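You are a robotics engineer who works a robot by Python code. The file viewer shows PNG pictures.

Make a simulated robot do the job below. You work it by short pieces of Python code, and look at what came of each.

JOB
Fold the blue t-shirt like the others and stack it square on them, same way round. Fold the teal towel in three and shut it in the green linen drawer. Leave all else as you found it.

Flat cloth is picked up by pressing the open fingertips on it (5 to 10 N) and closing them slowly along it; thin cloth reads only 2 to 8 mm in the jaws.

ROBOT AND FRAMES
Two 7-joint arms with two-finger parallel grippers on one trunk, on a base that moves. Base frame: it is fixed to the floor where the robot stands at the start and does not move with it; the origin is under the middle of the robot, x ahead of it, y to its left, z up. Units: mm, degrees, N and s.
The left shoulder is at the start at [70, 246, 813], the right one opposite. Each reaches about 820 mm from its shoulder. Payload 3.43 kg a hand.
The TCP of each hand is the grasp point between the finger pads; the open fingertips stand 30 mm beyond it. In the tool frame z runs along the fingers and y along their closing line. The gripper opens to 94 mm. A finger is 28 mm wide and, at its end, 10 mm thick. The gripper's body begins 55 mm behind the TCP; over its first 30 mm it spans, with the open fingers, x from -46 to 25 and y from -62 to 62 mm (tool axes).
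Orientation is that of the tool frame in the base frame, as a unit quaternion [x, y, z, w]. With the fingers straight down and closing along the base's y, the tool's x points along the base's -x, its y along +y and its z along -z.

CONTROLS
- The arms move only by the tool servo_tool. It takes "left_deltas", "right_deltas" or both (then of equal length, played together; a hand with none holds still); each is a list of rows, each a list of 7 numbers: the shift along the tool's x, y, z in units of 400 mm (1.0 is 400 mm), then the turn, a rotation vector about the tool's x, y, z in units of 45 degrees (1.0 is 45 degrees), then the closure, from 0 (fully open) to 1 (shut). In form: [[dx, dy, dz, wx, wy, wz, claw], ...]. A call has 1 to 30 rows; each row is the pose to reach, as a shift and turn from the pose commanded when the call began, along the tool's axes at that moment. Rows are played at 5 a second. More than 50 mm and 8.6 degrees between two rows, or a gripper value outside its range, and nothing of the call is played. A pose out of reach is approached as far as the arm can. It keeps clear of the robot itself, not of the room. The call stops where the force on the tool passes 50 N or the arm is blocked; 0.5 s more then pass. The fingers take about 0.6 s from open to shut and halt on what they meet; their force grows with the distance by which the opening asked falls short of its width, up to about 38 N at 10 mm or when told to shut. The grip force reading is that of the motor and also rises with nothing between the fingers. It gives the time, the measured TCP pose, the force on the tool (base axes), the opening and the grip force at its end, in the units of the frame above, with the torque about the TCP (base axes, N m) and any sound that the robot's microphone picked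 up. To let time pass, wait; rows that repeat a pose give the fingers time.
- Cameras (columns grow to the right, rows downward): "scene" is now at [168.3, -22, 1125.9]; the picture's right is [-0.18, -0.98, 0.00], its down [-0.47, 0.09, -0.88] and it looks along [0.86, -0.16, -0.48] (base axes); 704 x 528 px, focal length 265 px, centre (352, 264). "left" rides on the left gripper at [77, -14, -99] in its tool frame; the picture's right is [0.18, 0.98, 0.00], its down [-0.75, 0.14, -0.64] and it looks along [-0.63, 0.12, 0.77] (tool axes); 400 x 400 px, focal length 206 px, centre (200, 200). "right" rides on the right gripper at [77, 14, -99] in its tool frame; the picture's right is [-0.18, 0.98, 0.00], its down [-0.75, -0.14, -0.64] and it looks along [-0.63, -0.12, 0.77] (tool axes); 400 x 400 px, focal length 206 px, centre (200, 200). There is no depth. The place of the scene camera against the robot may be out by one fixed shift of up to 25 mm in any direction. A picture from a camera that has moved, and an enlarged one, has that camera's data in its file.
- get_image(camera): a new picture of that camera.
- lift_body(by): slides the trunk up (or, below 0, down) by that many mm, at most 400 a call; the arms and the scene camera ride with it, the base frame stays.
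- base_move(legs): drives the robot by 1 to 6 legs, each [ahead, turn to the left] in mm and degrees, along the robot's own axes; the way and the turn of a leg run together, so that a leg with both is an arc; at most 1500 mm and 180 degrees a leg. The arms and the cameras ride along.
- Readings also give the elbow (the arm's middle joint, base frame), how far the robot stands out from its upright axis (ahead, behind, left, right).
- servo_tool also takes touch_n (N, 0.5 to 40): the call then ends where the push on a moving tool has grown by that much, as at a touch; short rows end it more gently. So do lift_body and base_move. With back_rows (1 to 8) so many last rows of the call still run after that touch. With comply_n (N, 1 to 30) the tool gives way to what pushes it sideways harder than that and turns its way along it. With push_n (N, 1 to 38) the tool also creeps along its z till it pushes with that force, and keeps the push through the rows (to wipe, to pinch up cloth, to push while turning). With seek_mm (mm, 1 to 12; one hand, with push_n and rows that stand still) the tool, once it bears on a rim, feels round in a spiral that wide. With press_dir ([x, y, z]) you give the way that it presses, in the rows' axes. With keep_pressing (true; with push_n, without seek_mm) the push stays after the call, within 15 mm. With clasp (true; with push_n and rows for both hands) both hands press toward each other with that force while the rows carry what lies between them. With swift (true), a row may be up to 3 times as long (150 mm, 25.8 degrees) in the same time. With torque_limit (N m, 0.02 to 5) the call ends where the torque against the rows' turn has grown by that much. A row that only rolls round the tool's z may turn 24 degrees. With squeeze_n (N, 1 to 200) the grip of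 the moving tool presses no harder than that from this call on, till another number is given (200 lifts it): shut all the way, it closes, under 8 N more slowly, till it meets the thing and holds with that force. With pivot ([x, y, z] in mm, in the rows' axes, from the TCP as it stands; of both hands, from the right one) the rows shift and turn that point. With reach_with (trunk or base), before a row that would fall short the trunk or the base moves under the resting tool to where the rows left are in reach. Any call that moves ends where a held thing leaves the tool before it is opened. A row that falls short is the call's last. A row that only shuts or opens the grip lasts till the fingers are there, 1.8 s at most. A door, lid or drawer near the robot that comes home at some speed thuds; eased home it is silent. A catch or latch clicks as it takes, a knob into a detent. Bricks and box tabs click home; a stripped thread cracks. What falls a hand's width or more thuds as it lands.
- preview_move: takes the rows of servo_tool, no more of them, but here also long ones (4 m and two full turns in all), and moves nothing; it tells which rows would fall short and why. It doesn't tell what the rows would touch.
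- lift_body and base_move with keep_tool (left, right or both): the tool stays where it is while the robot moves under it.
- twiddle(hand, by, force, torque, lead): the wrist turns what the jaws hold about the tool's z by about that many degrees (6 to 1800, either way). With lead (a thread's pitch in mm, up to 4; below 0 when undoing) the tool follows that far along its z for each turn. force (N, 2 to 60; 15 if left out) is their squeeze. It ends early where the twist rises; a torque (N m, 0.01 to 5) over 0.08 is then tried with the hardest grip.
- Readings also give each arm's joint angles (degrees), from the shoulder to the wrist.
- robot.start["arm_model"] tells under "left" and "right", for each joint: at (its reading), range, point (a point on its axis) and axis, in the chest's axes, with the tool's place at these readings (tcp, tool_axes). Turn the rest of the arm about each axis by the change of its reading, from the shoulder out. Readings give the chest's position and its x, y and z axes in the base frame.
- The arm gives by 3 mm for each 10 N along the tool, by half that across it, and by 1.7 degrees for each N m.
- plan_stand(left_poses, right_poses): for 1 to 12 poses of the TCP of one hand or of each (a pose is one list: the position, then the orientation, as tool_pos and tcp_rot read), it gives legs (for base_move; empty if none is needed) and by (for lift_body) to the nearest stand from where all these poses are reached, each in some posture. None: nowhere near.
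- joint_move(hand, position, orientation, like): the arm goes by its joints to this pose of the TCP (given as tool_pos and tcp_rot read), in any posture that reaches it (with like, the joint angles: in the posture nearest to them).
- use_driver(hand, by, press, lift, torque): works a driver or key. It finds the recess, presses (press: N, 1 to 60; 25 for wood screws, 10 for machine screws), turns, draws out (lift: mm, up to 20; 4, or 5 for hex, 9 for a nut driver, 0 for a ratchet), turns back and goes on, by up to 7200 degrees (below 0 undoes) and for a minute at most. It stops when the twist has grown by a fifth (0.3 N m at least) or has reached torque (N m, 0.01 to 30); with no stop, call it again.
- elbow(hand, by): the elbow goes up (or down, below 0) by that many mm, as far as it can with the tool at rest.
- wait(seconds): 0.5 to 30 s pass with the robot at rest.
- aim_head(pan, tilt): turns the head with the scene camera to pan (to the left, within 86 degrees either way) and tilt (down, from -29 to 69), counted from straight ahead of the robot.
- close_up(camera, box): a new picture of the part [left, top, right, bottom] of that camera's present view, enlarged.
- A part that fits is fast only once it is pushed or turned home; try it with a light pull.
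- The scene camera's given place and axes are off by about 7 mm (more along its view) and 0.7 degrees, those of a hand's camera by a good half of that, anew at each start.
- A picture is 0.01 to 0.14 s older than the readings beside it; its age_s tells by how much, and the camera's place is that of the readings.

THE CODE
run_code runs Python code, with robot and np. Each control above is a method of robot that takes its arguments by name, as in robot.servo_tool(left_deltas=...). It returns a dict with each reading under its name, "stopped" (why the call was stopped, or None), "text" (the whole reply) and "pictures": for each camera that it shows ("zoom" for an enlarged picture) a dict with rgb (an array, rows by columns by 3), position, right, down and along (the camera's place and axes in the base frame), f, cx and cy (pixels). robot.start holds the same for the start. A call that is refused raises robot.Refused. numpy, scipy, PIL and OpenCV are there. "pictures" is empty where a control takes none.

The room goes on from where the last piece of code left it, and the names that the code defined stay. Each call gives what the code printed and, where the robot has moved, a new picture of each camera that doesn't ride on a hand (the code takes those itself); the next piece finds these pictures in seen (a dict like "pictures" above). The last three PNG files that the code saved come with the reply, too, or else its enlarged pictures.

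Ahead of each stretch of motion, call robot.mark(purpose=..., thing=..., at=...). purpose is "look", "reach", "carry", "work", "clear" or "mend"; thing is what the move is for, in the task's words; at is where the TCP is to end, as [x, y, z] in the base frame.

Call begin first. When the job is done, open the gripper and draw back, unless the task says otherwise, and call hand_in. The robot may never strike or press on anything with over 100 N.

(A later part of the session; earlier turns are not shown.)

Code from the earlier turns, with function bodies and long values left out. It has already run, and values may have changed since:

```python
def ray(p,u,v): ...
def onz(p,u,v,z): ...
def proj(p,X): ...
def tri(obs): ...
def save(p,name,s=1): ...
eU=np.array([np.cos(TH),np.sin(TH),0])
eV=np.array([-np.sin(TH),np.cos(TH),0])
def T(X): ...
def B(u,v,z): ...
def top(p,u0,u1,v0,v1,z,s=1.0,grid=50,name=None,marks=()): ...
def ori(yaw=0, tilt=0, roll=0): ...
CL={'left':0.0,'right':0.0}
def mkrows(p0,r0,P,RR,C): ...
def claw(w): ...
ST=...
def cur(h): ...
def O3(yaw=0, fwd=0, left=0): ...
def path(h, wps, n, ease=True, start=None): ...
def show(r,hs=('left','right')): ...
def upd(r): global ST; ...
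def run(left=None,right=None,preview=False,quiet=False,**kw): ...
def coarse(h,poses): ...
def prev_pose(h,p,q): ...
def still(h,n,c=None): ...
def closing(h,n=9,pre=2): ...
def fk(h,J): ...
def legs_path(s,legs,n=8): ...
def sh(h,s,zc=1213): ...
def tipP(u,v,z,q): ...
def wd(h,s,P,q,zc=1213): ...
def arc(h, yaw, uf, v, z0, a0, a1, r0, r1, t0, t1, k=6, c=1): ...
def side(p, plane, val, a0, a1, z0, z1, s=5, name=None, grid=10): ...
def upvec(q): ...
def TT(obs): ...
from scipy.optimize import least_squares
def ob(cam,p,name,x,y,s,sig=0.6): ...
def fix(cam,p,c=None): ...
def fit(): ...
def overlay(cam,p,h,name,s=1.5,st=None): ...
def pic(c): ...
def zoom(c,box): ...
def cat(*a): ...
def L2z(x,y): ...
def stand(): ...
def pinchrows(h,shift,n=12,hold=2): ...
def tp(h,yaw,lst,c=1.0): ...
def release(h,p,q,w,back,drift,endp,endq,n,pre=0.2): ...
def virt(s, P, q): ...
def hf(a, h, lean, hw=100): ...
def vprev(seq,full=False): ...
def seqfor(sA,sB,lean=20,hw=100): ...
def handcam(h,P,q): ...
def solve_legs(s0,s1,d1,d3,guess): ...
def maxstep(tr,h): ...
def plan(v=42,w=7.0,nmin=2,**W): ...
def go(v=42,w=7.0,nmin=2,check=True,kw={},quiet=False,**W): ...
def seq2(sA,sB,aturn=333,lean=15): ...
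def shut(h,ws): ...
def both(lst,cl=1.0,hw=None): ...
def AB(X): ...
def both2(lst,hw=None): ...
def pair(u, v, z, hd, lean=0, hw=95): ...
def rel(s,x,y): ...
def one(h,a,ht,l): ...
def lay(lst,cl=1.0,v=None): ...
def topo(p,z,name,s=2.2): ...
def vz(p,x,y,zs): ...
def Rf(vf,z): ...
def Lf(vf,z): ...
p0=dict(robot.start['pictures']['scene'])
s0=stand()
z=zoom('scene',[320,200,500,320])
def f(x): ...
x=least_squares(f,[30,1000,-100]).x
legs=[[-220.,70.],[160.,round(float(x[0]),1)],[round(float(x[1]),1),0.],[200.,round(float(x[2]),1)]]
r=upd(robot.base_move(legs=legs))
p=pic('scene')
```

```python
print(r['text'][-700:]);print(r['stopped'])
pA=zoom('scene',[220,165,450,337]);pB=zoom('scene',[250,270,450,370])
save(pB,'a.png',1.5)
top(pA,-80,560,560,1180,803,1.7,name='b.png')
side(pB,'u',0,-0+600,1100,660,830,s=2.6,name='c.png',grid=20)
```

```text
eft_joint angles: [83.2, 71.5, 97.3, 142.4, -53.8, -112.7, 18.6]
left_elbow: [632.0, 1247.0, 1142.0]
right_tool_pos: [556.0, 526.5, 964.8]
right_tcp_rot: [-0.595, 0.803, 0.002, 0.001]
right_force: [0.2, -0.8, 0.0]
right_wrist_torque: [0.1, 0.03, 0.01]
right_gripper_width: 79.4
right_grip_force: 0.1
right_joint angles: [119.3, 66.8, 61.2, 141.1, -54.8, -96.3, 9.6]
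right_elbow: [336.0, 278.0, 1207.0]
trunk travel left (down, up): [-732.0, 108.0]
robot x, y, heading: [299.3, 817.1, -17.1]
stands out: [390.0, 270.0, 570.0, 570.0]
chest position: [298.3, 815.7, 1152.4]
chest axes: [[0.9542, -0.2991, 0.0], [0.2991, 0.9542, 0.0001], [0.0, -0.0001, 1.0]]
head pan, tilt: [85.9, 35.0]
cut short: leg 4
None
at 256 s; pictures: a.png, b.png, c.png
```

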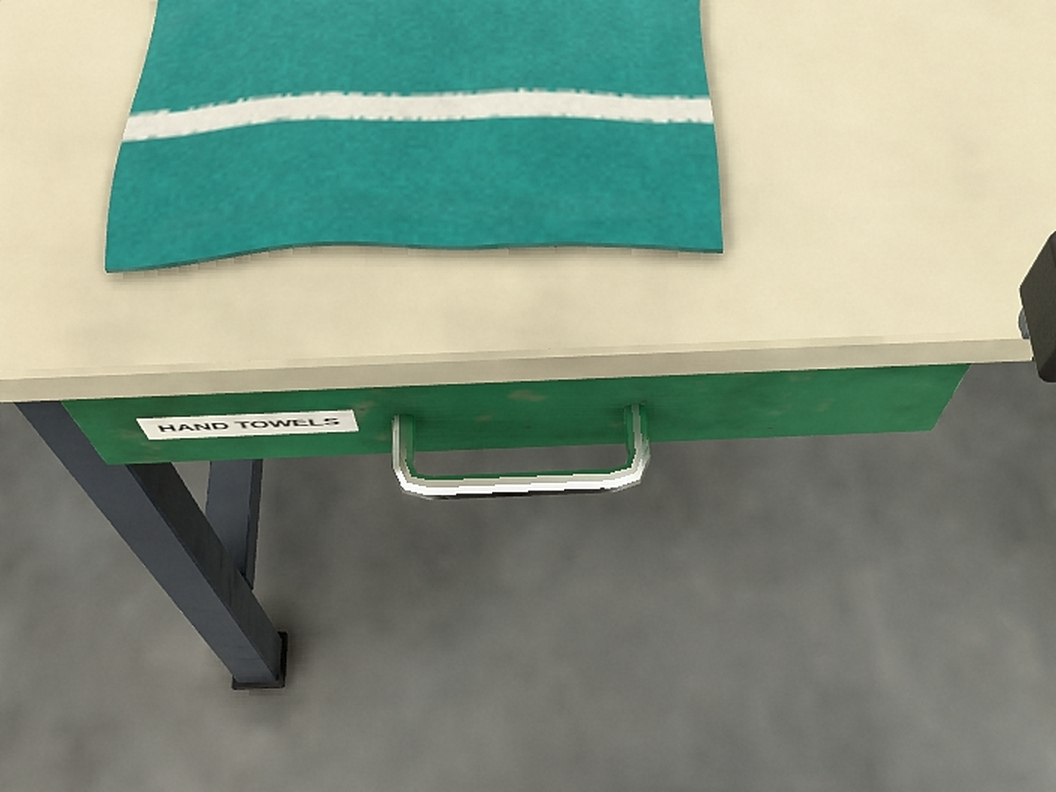

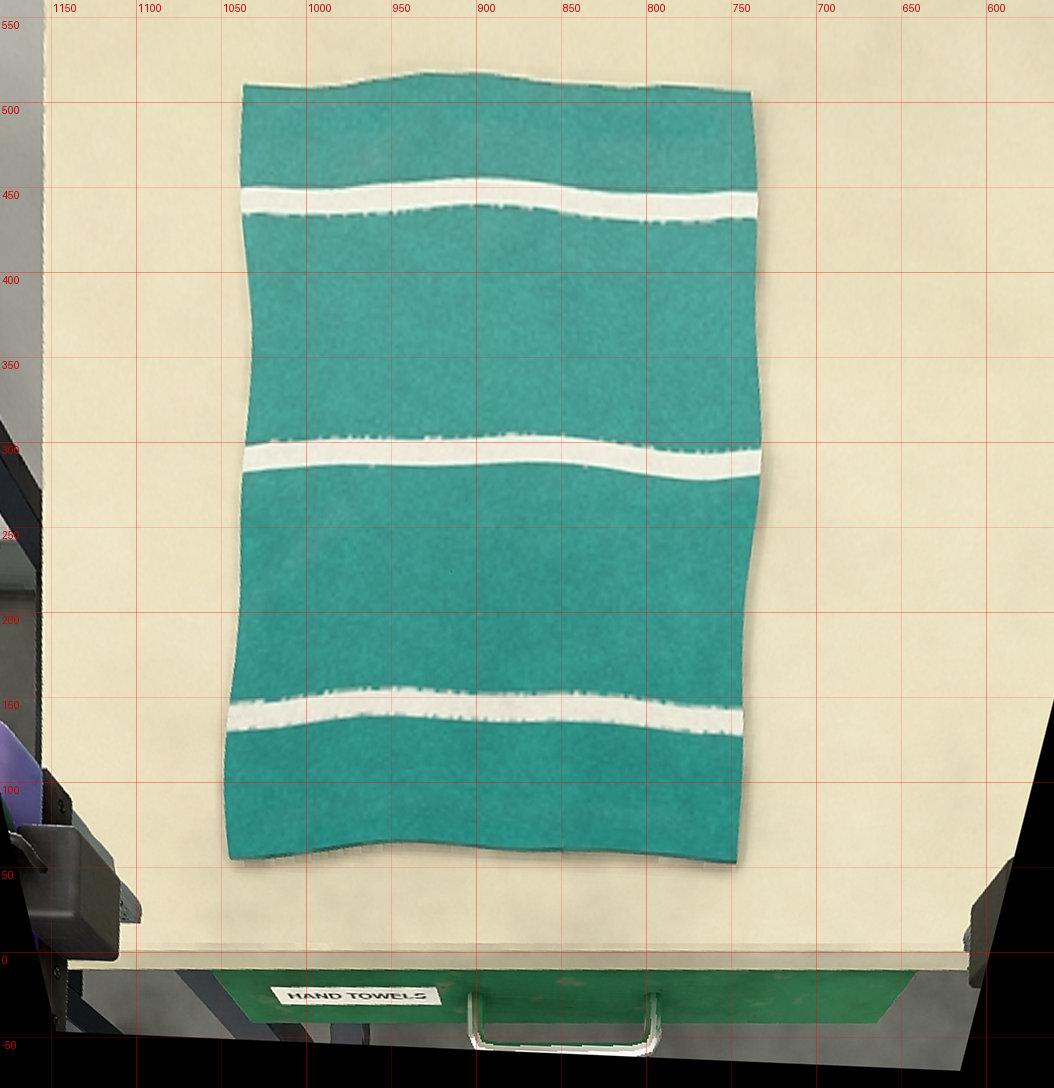

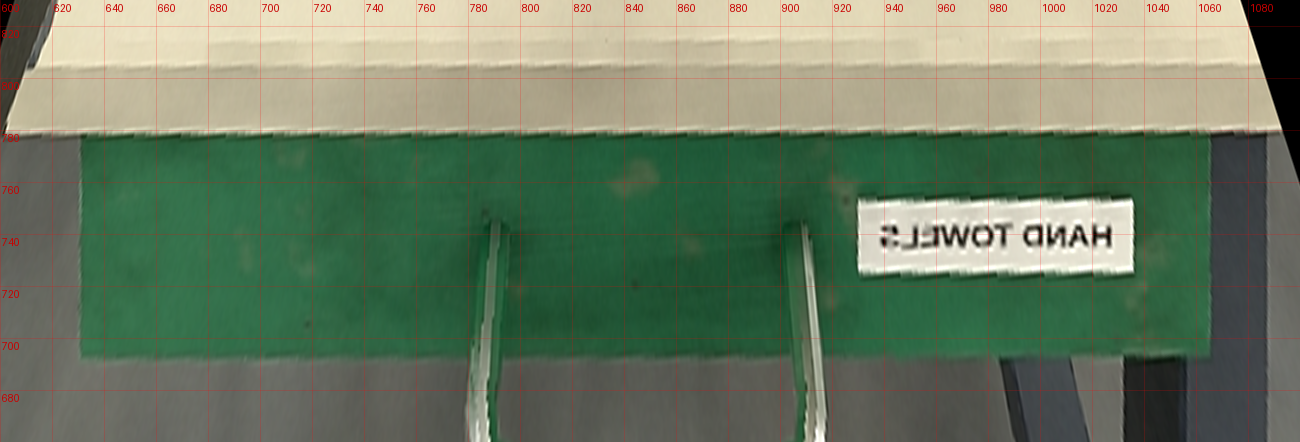

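```python
hl=zoom('left',[120,110,300,290]);hr=zoom('right',[100,110,280,290])
save(hl,'a.png',1100/hl['rgb'].shape[1]);save(hr,'b.png',1100/hr['rgb'].shape[1]);print(hl['rgb'].shape,pB['rgb'].shape)
print('foot',T(onz(pB,233/1.5,688/1.5,0)),T(onz(pB,286/1.5,686/1.5,0)),T(onz(pB,287/1.5,632/1.5,0)))
print('nose',T(onz(p:=pic('scene'),326,419,250)),T(onz(p,378,419,250)),T(onz(p,283,468,250)),T(onz(p,420,468,250)))
```

```text
(400, 400, 3) (528, 704, 3)
foot [  38.7 1132.4    0. ] [  38.4 1082.3    0. ] [  87.7 1084.4    0. ]
nose [-177.2  948.1  250. ] [-185.3  752.4  250. ] [-318.  1094.5  250. ] [-337.1  622.   250. ]
at 256 s; pictures: a.png, b.png
```

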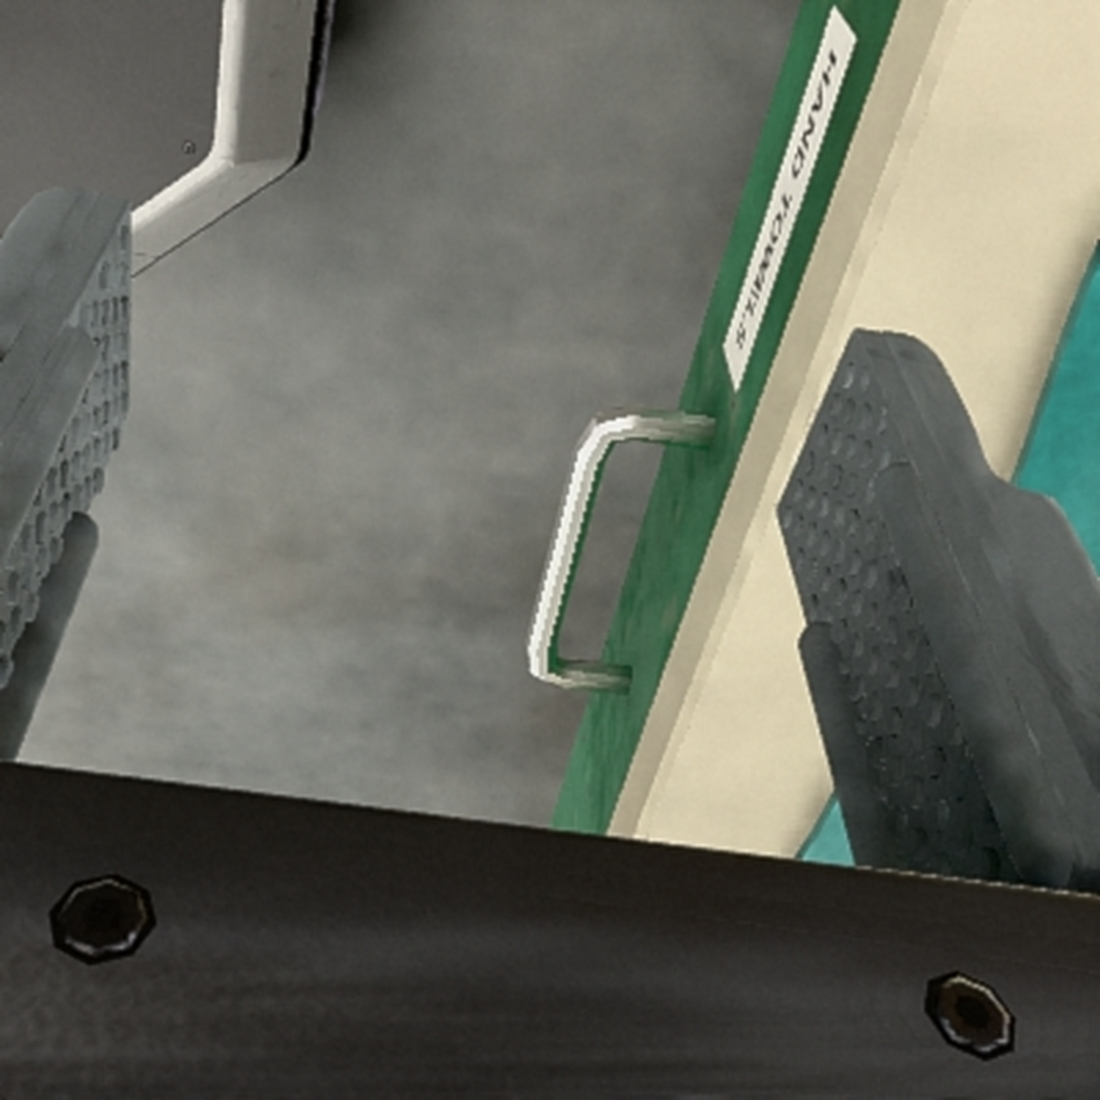

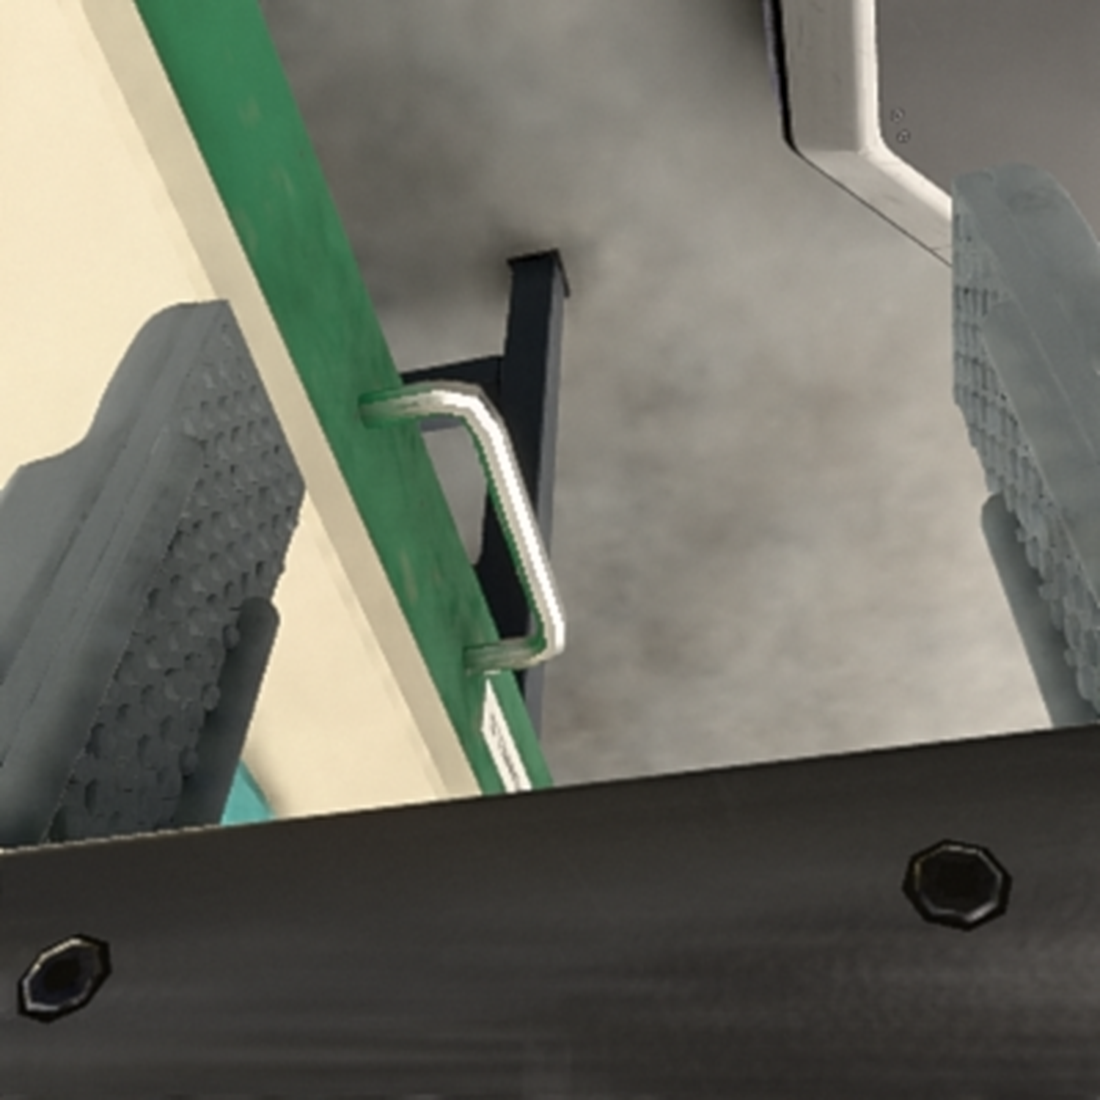

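```python
k=2.75
print('left root',TT([(hl,712/k,430/k),(hr,466/k,660/k),(pB,403/1.5,420/1.5)]))
print('right root',TT([(hl,629/k,680/k),(hr,361/k,412/k),(pB,634/1.5,410/1.5)]))
print('left corner',TT([(hl,598/k,435/k),(hr,548/k,647/k),(pB,408/1.5,482/1.5)]))
print('right corner',TT([(hl,547/k,670/k),(hr,476/k,405/k),(pB,636/1.5,474/1.5)]))
print('label corner',TT([(hl,737/k,391/k),(hr,487/k,678/k),(pB,355/1.5,410/1.5)]),TT([(hl,724/k,350/k),(pB,358/1.5,431/1.5)]))
print('foot',T(onz(hr,507/k,262/k,0)),T(onz(hr,557/k,250/k,0)))
for ub in(-150,-170,-190):
    s=(ub,880,0)
    print(ub,vprev([(s,*pair(u,894,z,0,0,100)) for u,z in((95,860),(95,803),(190,895),(270,812),(370,815),(456,850),(456,803),(360,900),(260,820),(160,825))]))
```

```text
left root (array([ 15. , 909.2, 708.9]), [1.5, 1.8, 3.3])
right root (array([ 14.8, 788.4, 710.3]), [1.2, 2.3, 3.5])
left corner (array([-21.4, 904.8, 714.3]), [1.2, 3.2, 2.4])
right corner (array([-21.5, 791.5, 713.5]), [3.2, 1.0, 2.8])
label corner (array([ 17.2, 929. , 707.6]), [5.0, 6.0, 5.7]) (array([ 13.3, 933.9, 697.4]), [2.1, 2.1])
foot [  95.1 1085.9    0. ] [  47.  1084.1    0. ]
-150 left hand would fall short: row 1, 2 (row 1: joint 4 at its end (1 is at the shoulder); short by 125.0 mm and 1.0 degrees | right hand would fall short: row 1, 2 (row 1: joint 4 at its end (1 is at the shoulder); short by 117.0 mm and 0.0 degrees
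-170 left hand would fall short: row 1, 2 (row 1: joint 4 at its end (1 is at the shoulder); short by 101.0 mm and 0.0 degrees
-190 every row is in reach
at 256 s; pictures: scene
```

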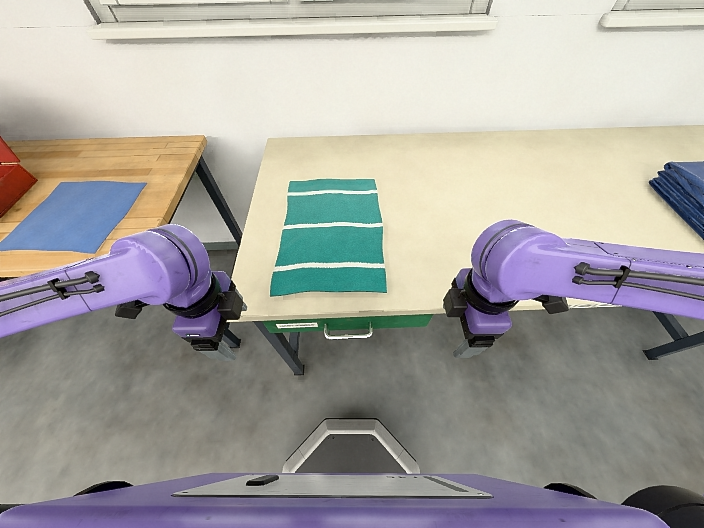

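```python
for ub in(-200,-210):
    s=(ub,880,0)
    print(ub,vprev([(s,*pair(u,894,z,0,0,100)) for u,z in((95,860),(95,803),(190,895),(270,812),(370,815),(456,850),(456,803),(360,900),(260,820),(160,825))]))
s0=stand()
x=least_squares(lambda x: legs_path(s0,[[x[0],x[1]],[x[0],x[2]]],20)[-1]-np.array([-195,878,0]),[110,10,-8]).x
legs=[[round(float(x[0]),1),round(float(x[1]),1)],[round(float(x[0]),1),round(float(x[2]),1)]];print(legs)
robot.mark(purpose='reach',thing='teal towel',at=[float(a) for a in B(135,1080,965)])
r=upd(robot.base_move(legs=legs));show(r);print(stand())
p=pic('scene');pl=pic('left');pr=pic('right')
top(pl,0,400,680,1120,804,2.2,name='a.png');top(pr,0,400,680,1120,804,2.2,name='b.png')
pA=zoom('scene',[190,200,490,425]);top(pA,0,560,680,1120,804,1.8,name='c.png')
```

```text
-200 every row is in reach
-210 right hand would fall short: row 7 (row 7: the arm is stretched; short by 12.0 mm and 0.0 degrees
[[113.0, 10.1], [113.0, -7.7]]
left uvz [ 132.8 1084.   964.3] F [0.0, -0.5, 0.3] w 80.6 gf 0.1 J [83.3, 71.4, 97.2, 142.4, -53.8, -112.7, 18.6] elb [  -6.7 1390.4 1142. ]
right uvz [138.2 679.6 964.2] F [0.4, 0.0, 0.0] w 79.4 gf 0.0 J [119.4, 66.8, 61.1, 141.2, -54.8, -96.2, 9.6] elb [   3.1  376.4 1207. ]
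t 258.1 chest z 1152.3 []
[-194.2  877.5    0.2]
at 258 s; pictures: scene, a.png, b.png, c.png
```

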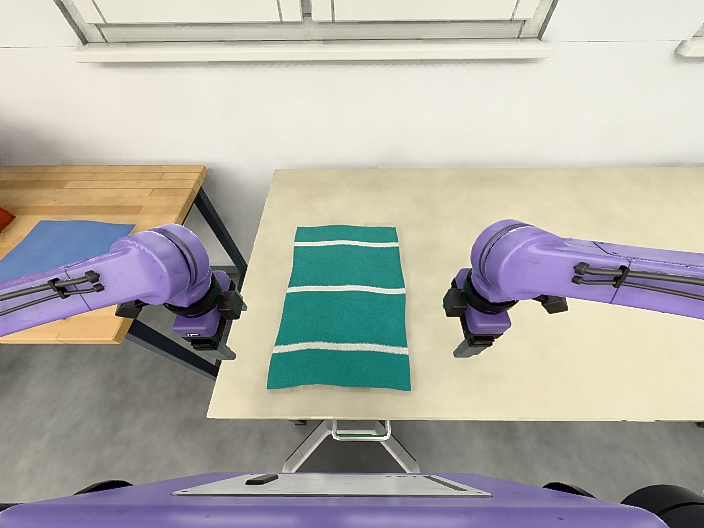

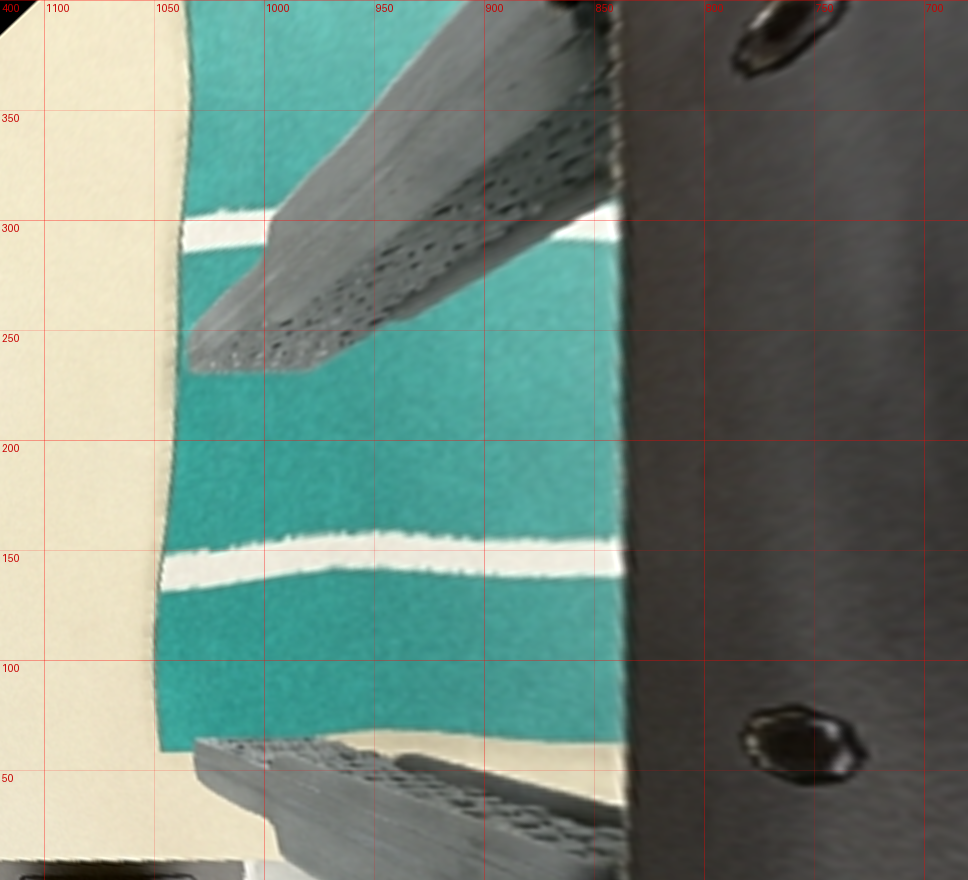

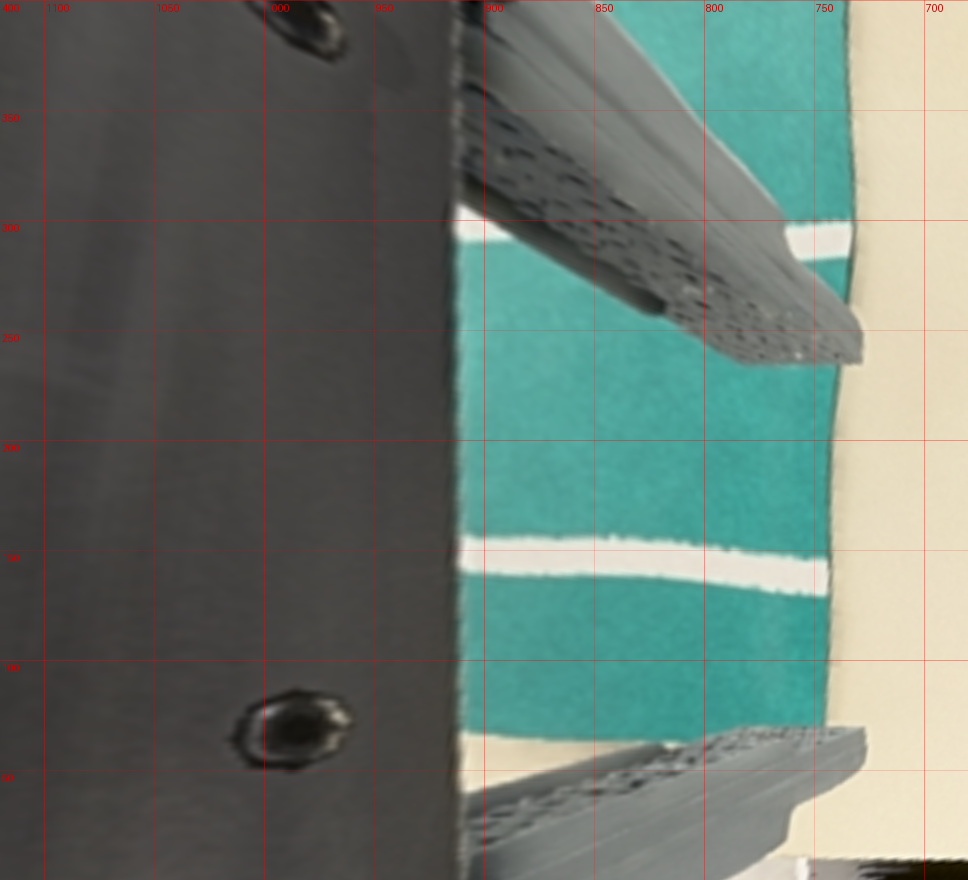

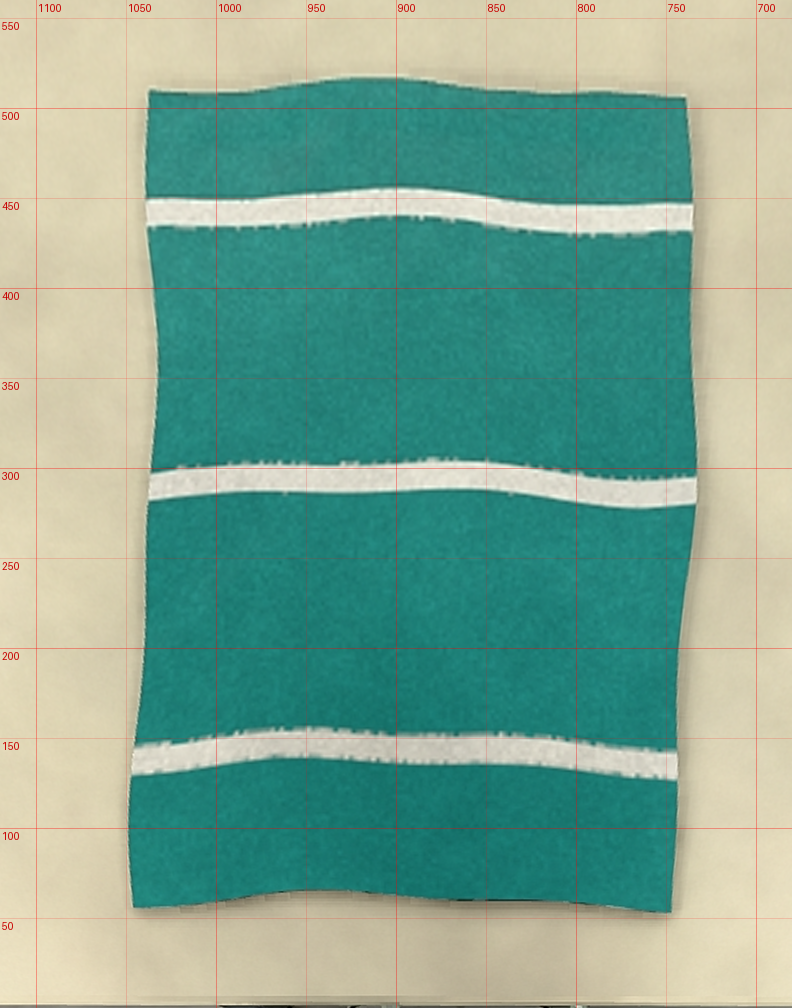

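```python
(PL,qL),(PR,qR)=pair(98,897,812,0,0,100)
robot.mark(purpose='reach',thing='teal towel',at=[float(a) for a in PL])
r=go(left=[(0.65,PL+[0,0,35]+8*eV+4*eU,qL,claw(47)),(1,PL,qL,claw(47))],right=[(0.65,PR+[0,0,35]-10*eV+4*eU,qR,claw(47)),(1,PR,qR,claw(47))],v=35)
assert r and not r['stopped']
robot.mark(purpose='work',thing='teal towel',at=[float(a) for a in PL-[0,0,8]])
r=upd(robot.servo_tool(left_deltas=still('left',6),right_deltas=still('right',6),push_n=8));show(r)
pl=pic('left');pr=pic('right');save(pl,'a.png',2);save(pr,'b.png',2)
```

```text
left uvz [ 96.6 997.  842.2] F [0.2, -0.1, 0.1] w 48.6 gf 0.0 J [67.5, 50.2, 84.6, 137.9, -84.3, -103.8, 31.6] elb [  64.7 1328.8 1070. ]
right uvz [ 97.4 798.  842.5] F [0.4, -0.5, 0.4] w 48.6 gf 0.0 J [98.9, 33.1, 58.4, 133.8, -81.6, -77.4, 33.5] elb [ 131.6  495.7 1176. ]
t 260.1 chest z 1152.0 ["left joints allow a turn about the tool's z of: [200.0, -140.0]", "right joints allow a turn about the tool's z of: [140.0, -210.0]"]
left uvz [ 96.9 996.8 833.5] F [0.6, -0.1, 8.2] w 47.1 gf 0.0 J [66.6, 50.0, 83.8, 137.0, -86.3, -102.7, 30.7] elb [  64.  1327.6 1067. ]
right uvz [ 97.3 797.7 833.8] F [0.6, -1.2, 7.1] w 45.6 gf 0.5 J [97.9, 32.6, 57.6, 133.0, -83.5, -76.5, 33.5] elb [ 132.   497.9 1172. ]
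t 261.6 chest z 1152.2 ["left joints allow a turn about the tool's z of: [200.0, -140.0]", "right joints allow a turn about the tool's z of: [140.0, -200.0]"]
at 262 s; pictures: scene, a.png, b.png
```

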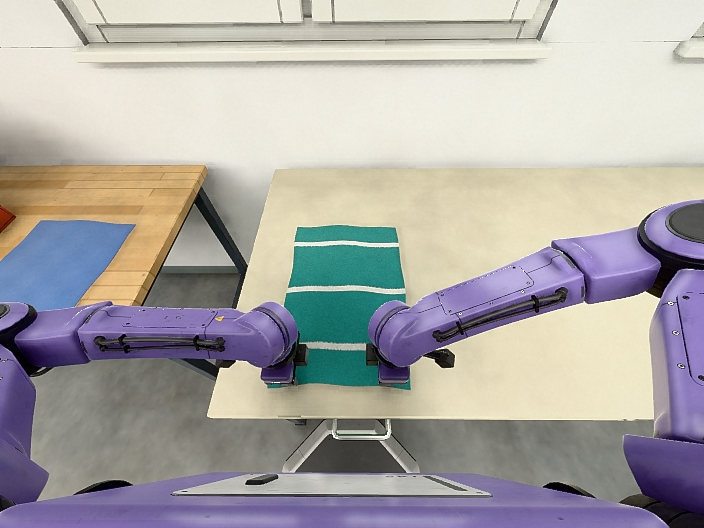

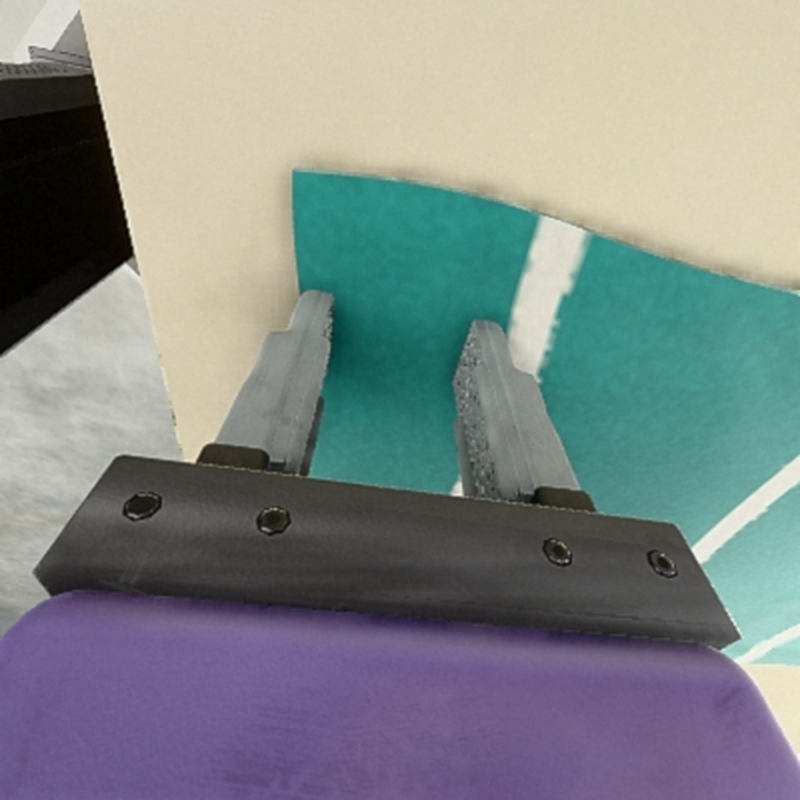

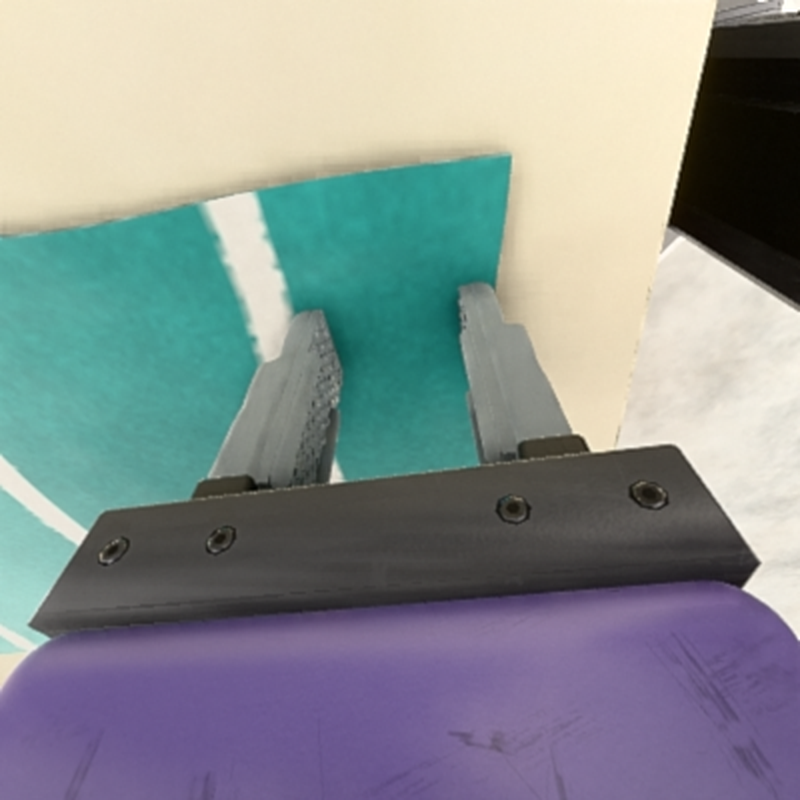

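```python
ws=[38,31,24,16,0]
r=upd(robot.servo_tool(left_deltas=shut('left',ws),right_deltas=shut('right',ws),push_n=8));CL['left']=CL['right']=1.0;show(r)
pl=pic('left');pr=pic('right');save(pl,'a.png',2);save(pr,'b.png',2)
pA=zoom('scene',[190,200,490,425]);top(pA,0,560,680,1120,804,1.8,name='c.png')
```

```text
left uvz [ 95.9 996.8 833.6] F [-1.3, -1.9, 8.5] w 6.8 gf 5.8 J [67.4, 50.1, 83.1, 137.1, -86.4, -101.8, 30.5] elb [  63.7 1328.5 1069. ]
right uvz [ 96.5 798.1 834.3] F [1.0, -0.6, 7.6] w 7.2 gf 21.7 J [98.3, 32.4, 57.2, 133.3, -83.9, -76.1, 34.0] elb [ 132.7  499.1 1174. ]
t 277.8 chest z 1152.0 ["left joints allow a turn about the tool's z of: [200.0, -140.0]", "right joints allow a turn about the tool's z of: [140.0, -200.0]"]
at 278 s; pictures: scene, a.png, b.png, c.png
```

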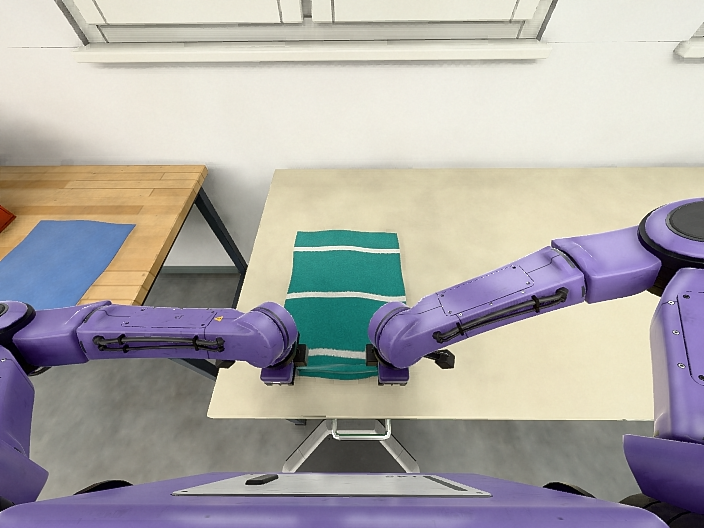

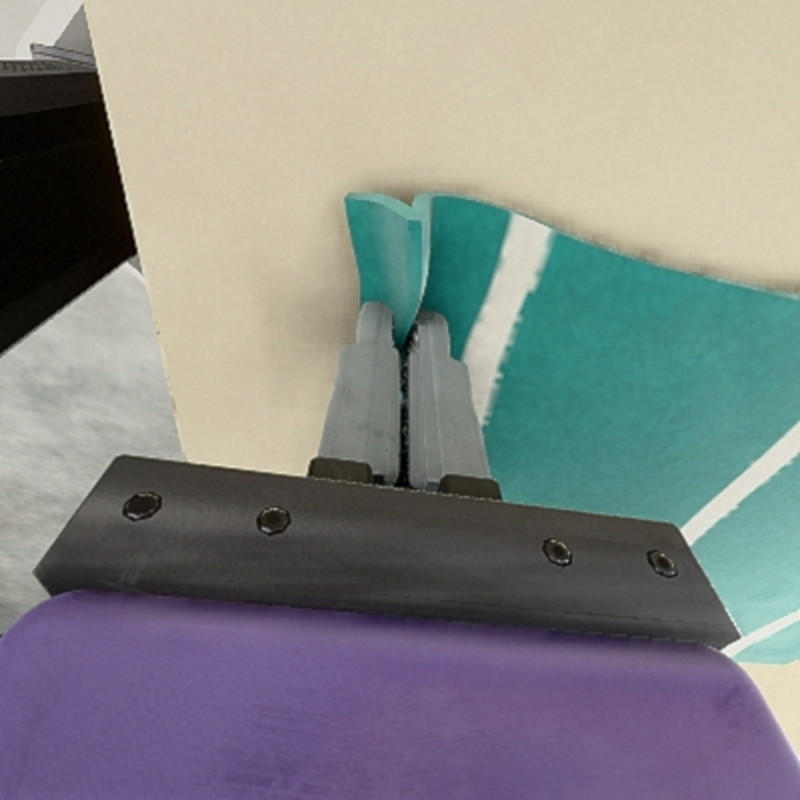

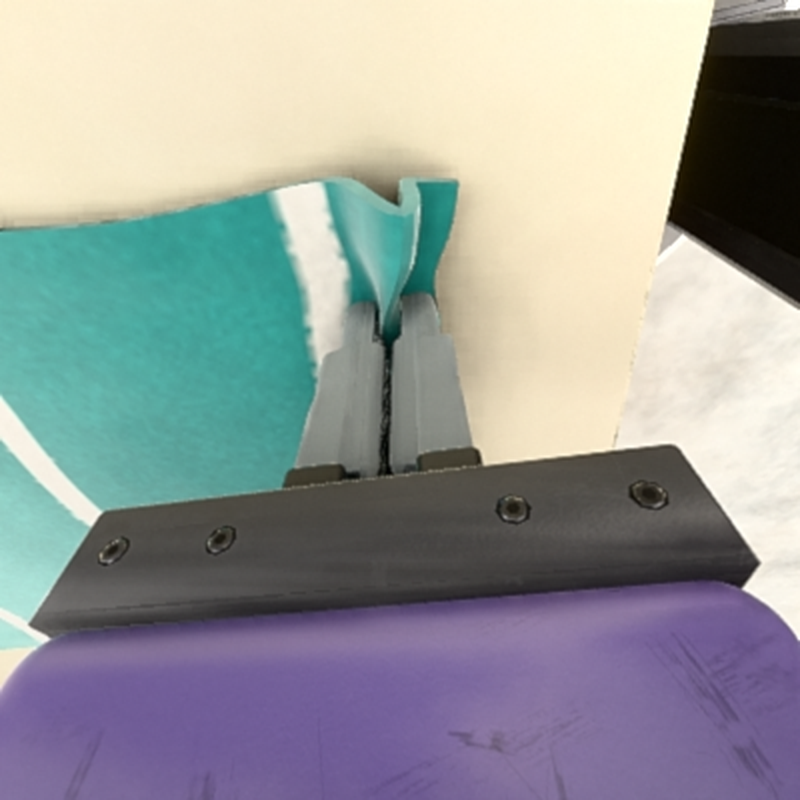

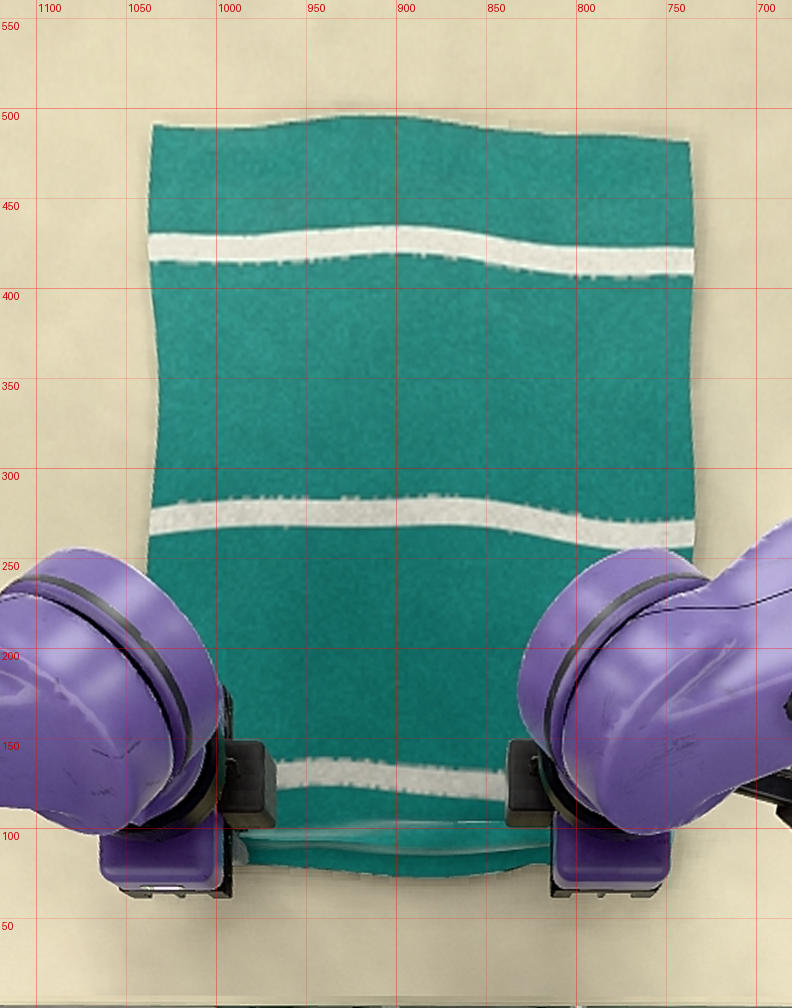

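```python
pts=[(0.25,120,896,838),(0.5,178,892,884),(0.75,228,888,858),(1,268,886,818)]
W=[(s,pair(u,v,z,0,0,99.5)) for s,u,v,z in pts]
robot.mark(purpose='work',thing='teal towel',at=[float(a) for a in W[-1][1][0][0]])
r=go(left=[(s,*x[0],1.0) for s,x in W],right=[(s,*x[1],1.0) for s,x in W],v=20)
assert r and not r['stopped']
pl=pic('left');pr=pic('right');save(pl,'a.png',2);save(pr,'b.png',2)
pA=zoom('scene',[190,200,490,425]);top(pA,0,560,680,1120,806,1.8,name='c.png')
```

```text
left uvz [268.9 986.  845.6] F [-1.2, -2.2, 2.0] w 4.2 gf 37.5 J [71.0, 37.5, 92.7, 103.0, -74.6, -102.2, 7.4] elb [ 108.2 1278.3 1074. ]
right uvz [267.9 786.5 845.5] F [0.4, 2.0, 4.1] w 4.9 gf 38.1 J [95.8, 30.8, 64.3, 102.1, -67.1, -79.1, 2.7] elb [ 137.7  507.7 1167. ]
t 281.2 chest z 1153.4 ["left joints allow a turn about the tool's z of: [180.0, -170.0]", "right joints allow a turn about the tool's z of: [230.0, -180.0]"]
at 281 s; pictures: scene, a.png, b.png, c.png
```

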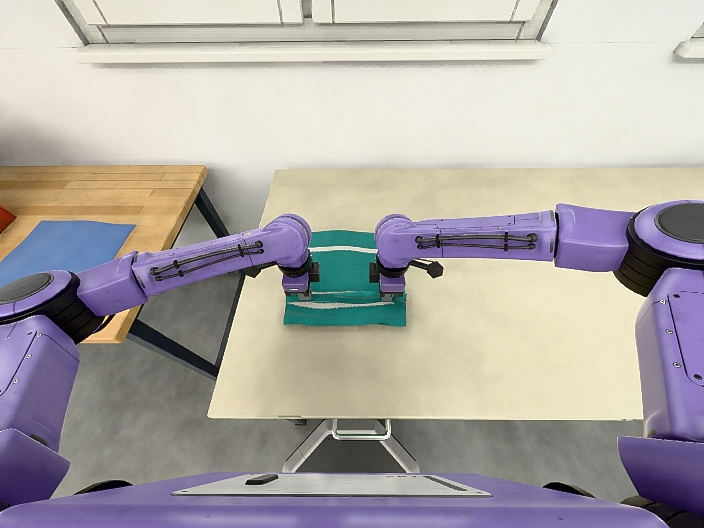

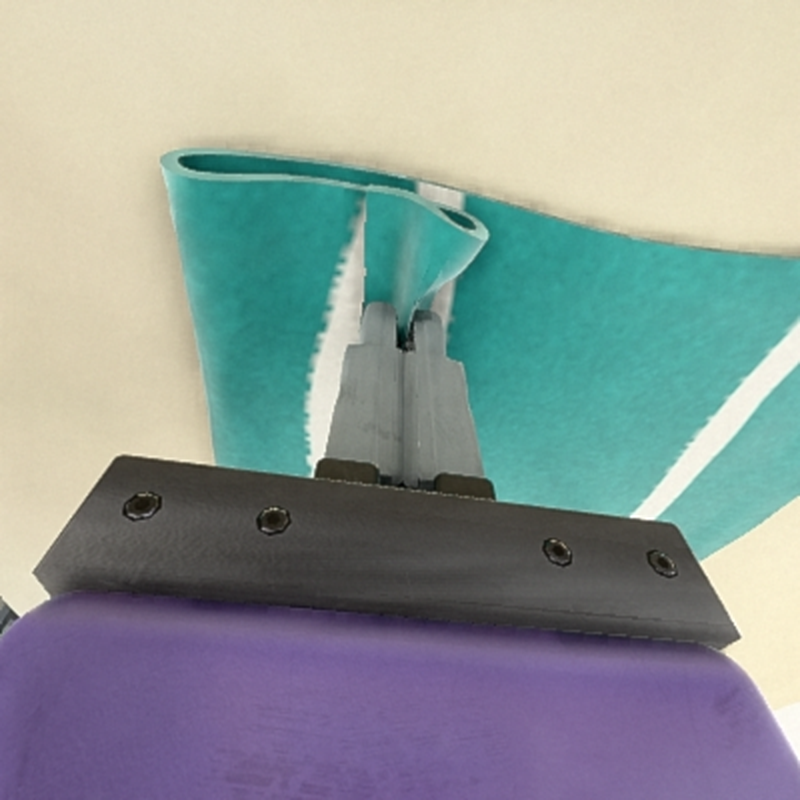

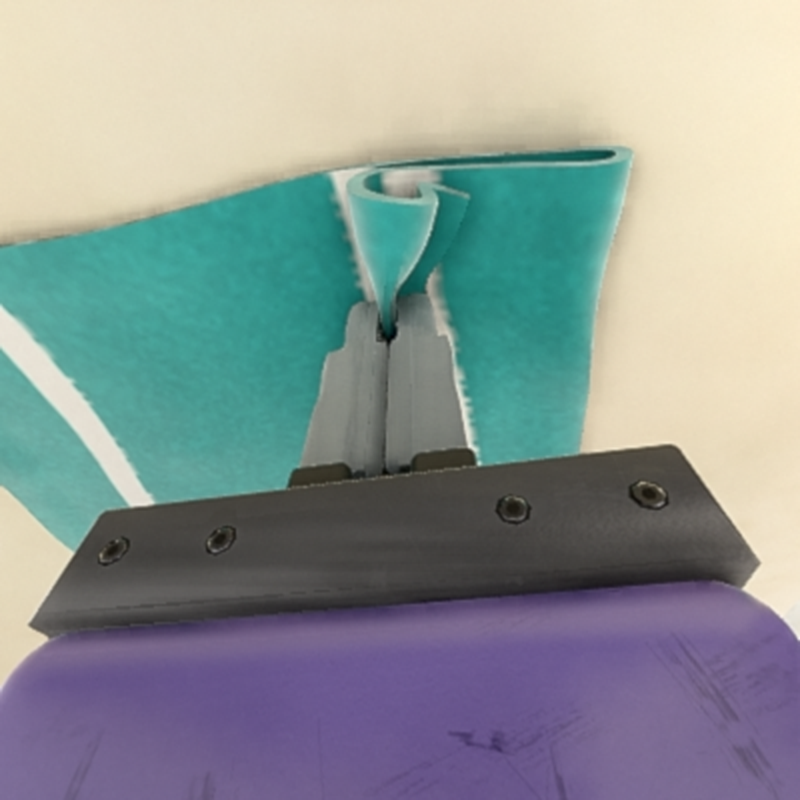

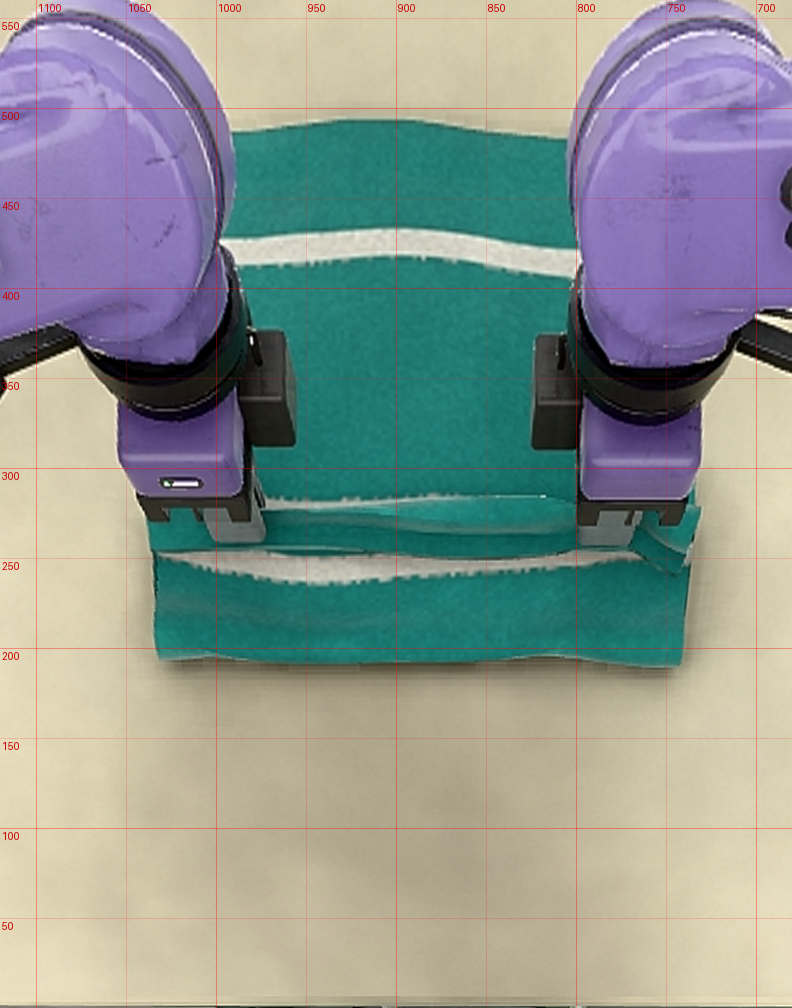

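```python
pts=[(0.25,269,821,14),(0.6,272,821,50),(1,278,819,90)]
W=[(s,pair(u,886,z,0,0,99.5),claw(w)) for s,u,z,w in pts]
robot.mark(purpose='clear',thing='teal towel',at=[float(a) for a in W[-1][1][0][0]])
r=go(left=[(s,*x[0],c) for s,x,c in W],right=[(s,*x[1],c) for s,x,c in W],v=20,nmin=6)
assert r and not r['stopped']
pl=pic('left');pr=pic('right');save(pl,'a.png',2);save(pr,'b.png',2)
pA=zoom('scene',[250,215,450,365]);save(pA,'c.png',1.4)
```

```text
left uvz [278.5 986.  847.4] F [-0.2, 0.1, 0.5] w 90.1 gf 0.1 J [72.0, 36.5, 92.4, 100.9, -73.8, -102.5, 6.9] elb [ 111.7 1273.1 1077. ]
right uvz [278.6 786.4 847.2] F [0.6, -0.1, 0.5] w 90.1 gf 0.1 J [96.0, 30.1, 64.4, 100.2, -66.3, -79.1, 1.2] elb [ 139.1  510.2 1168. ]
t 282.9 chest z 1153.3 ["left joints allow a turn about the tool's z of: [180.0, -170.0]", "right joints allow a turn about the tool's z of: [230.0, -180.0]"]
at 283 s; pictures: scene, a.png, b.png, c.png
```

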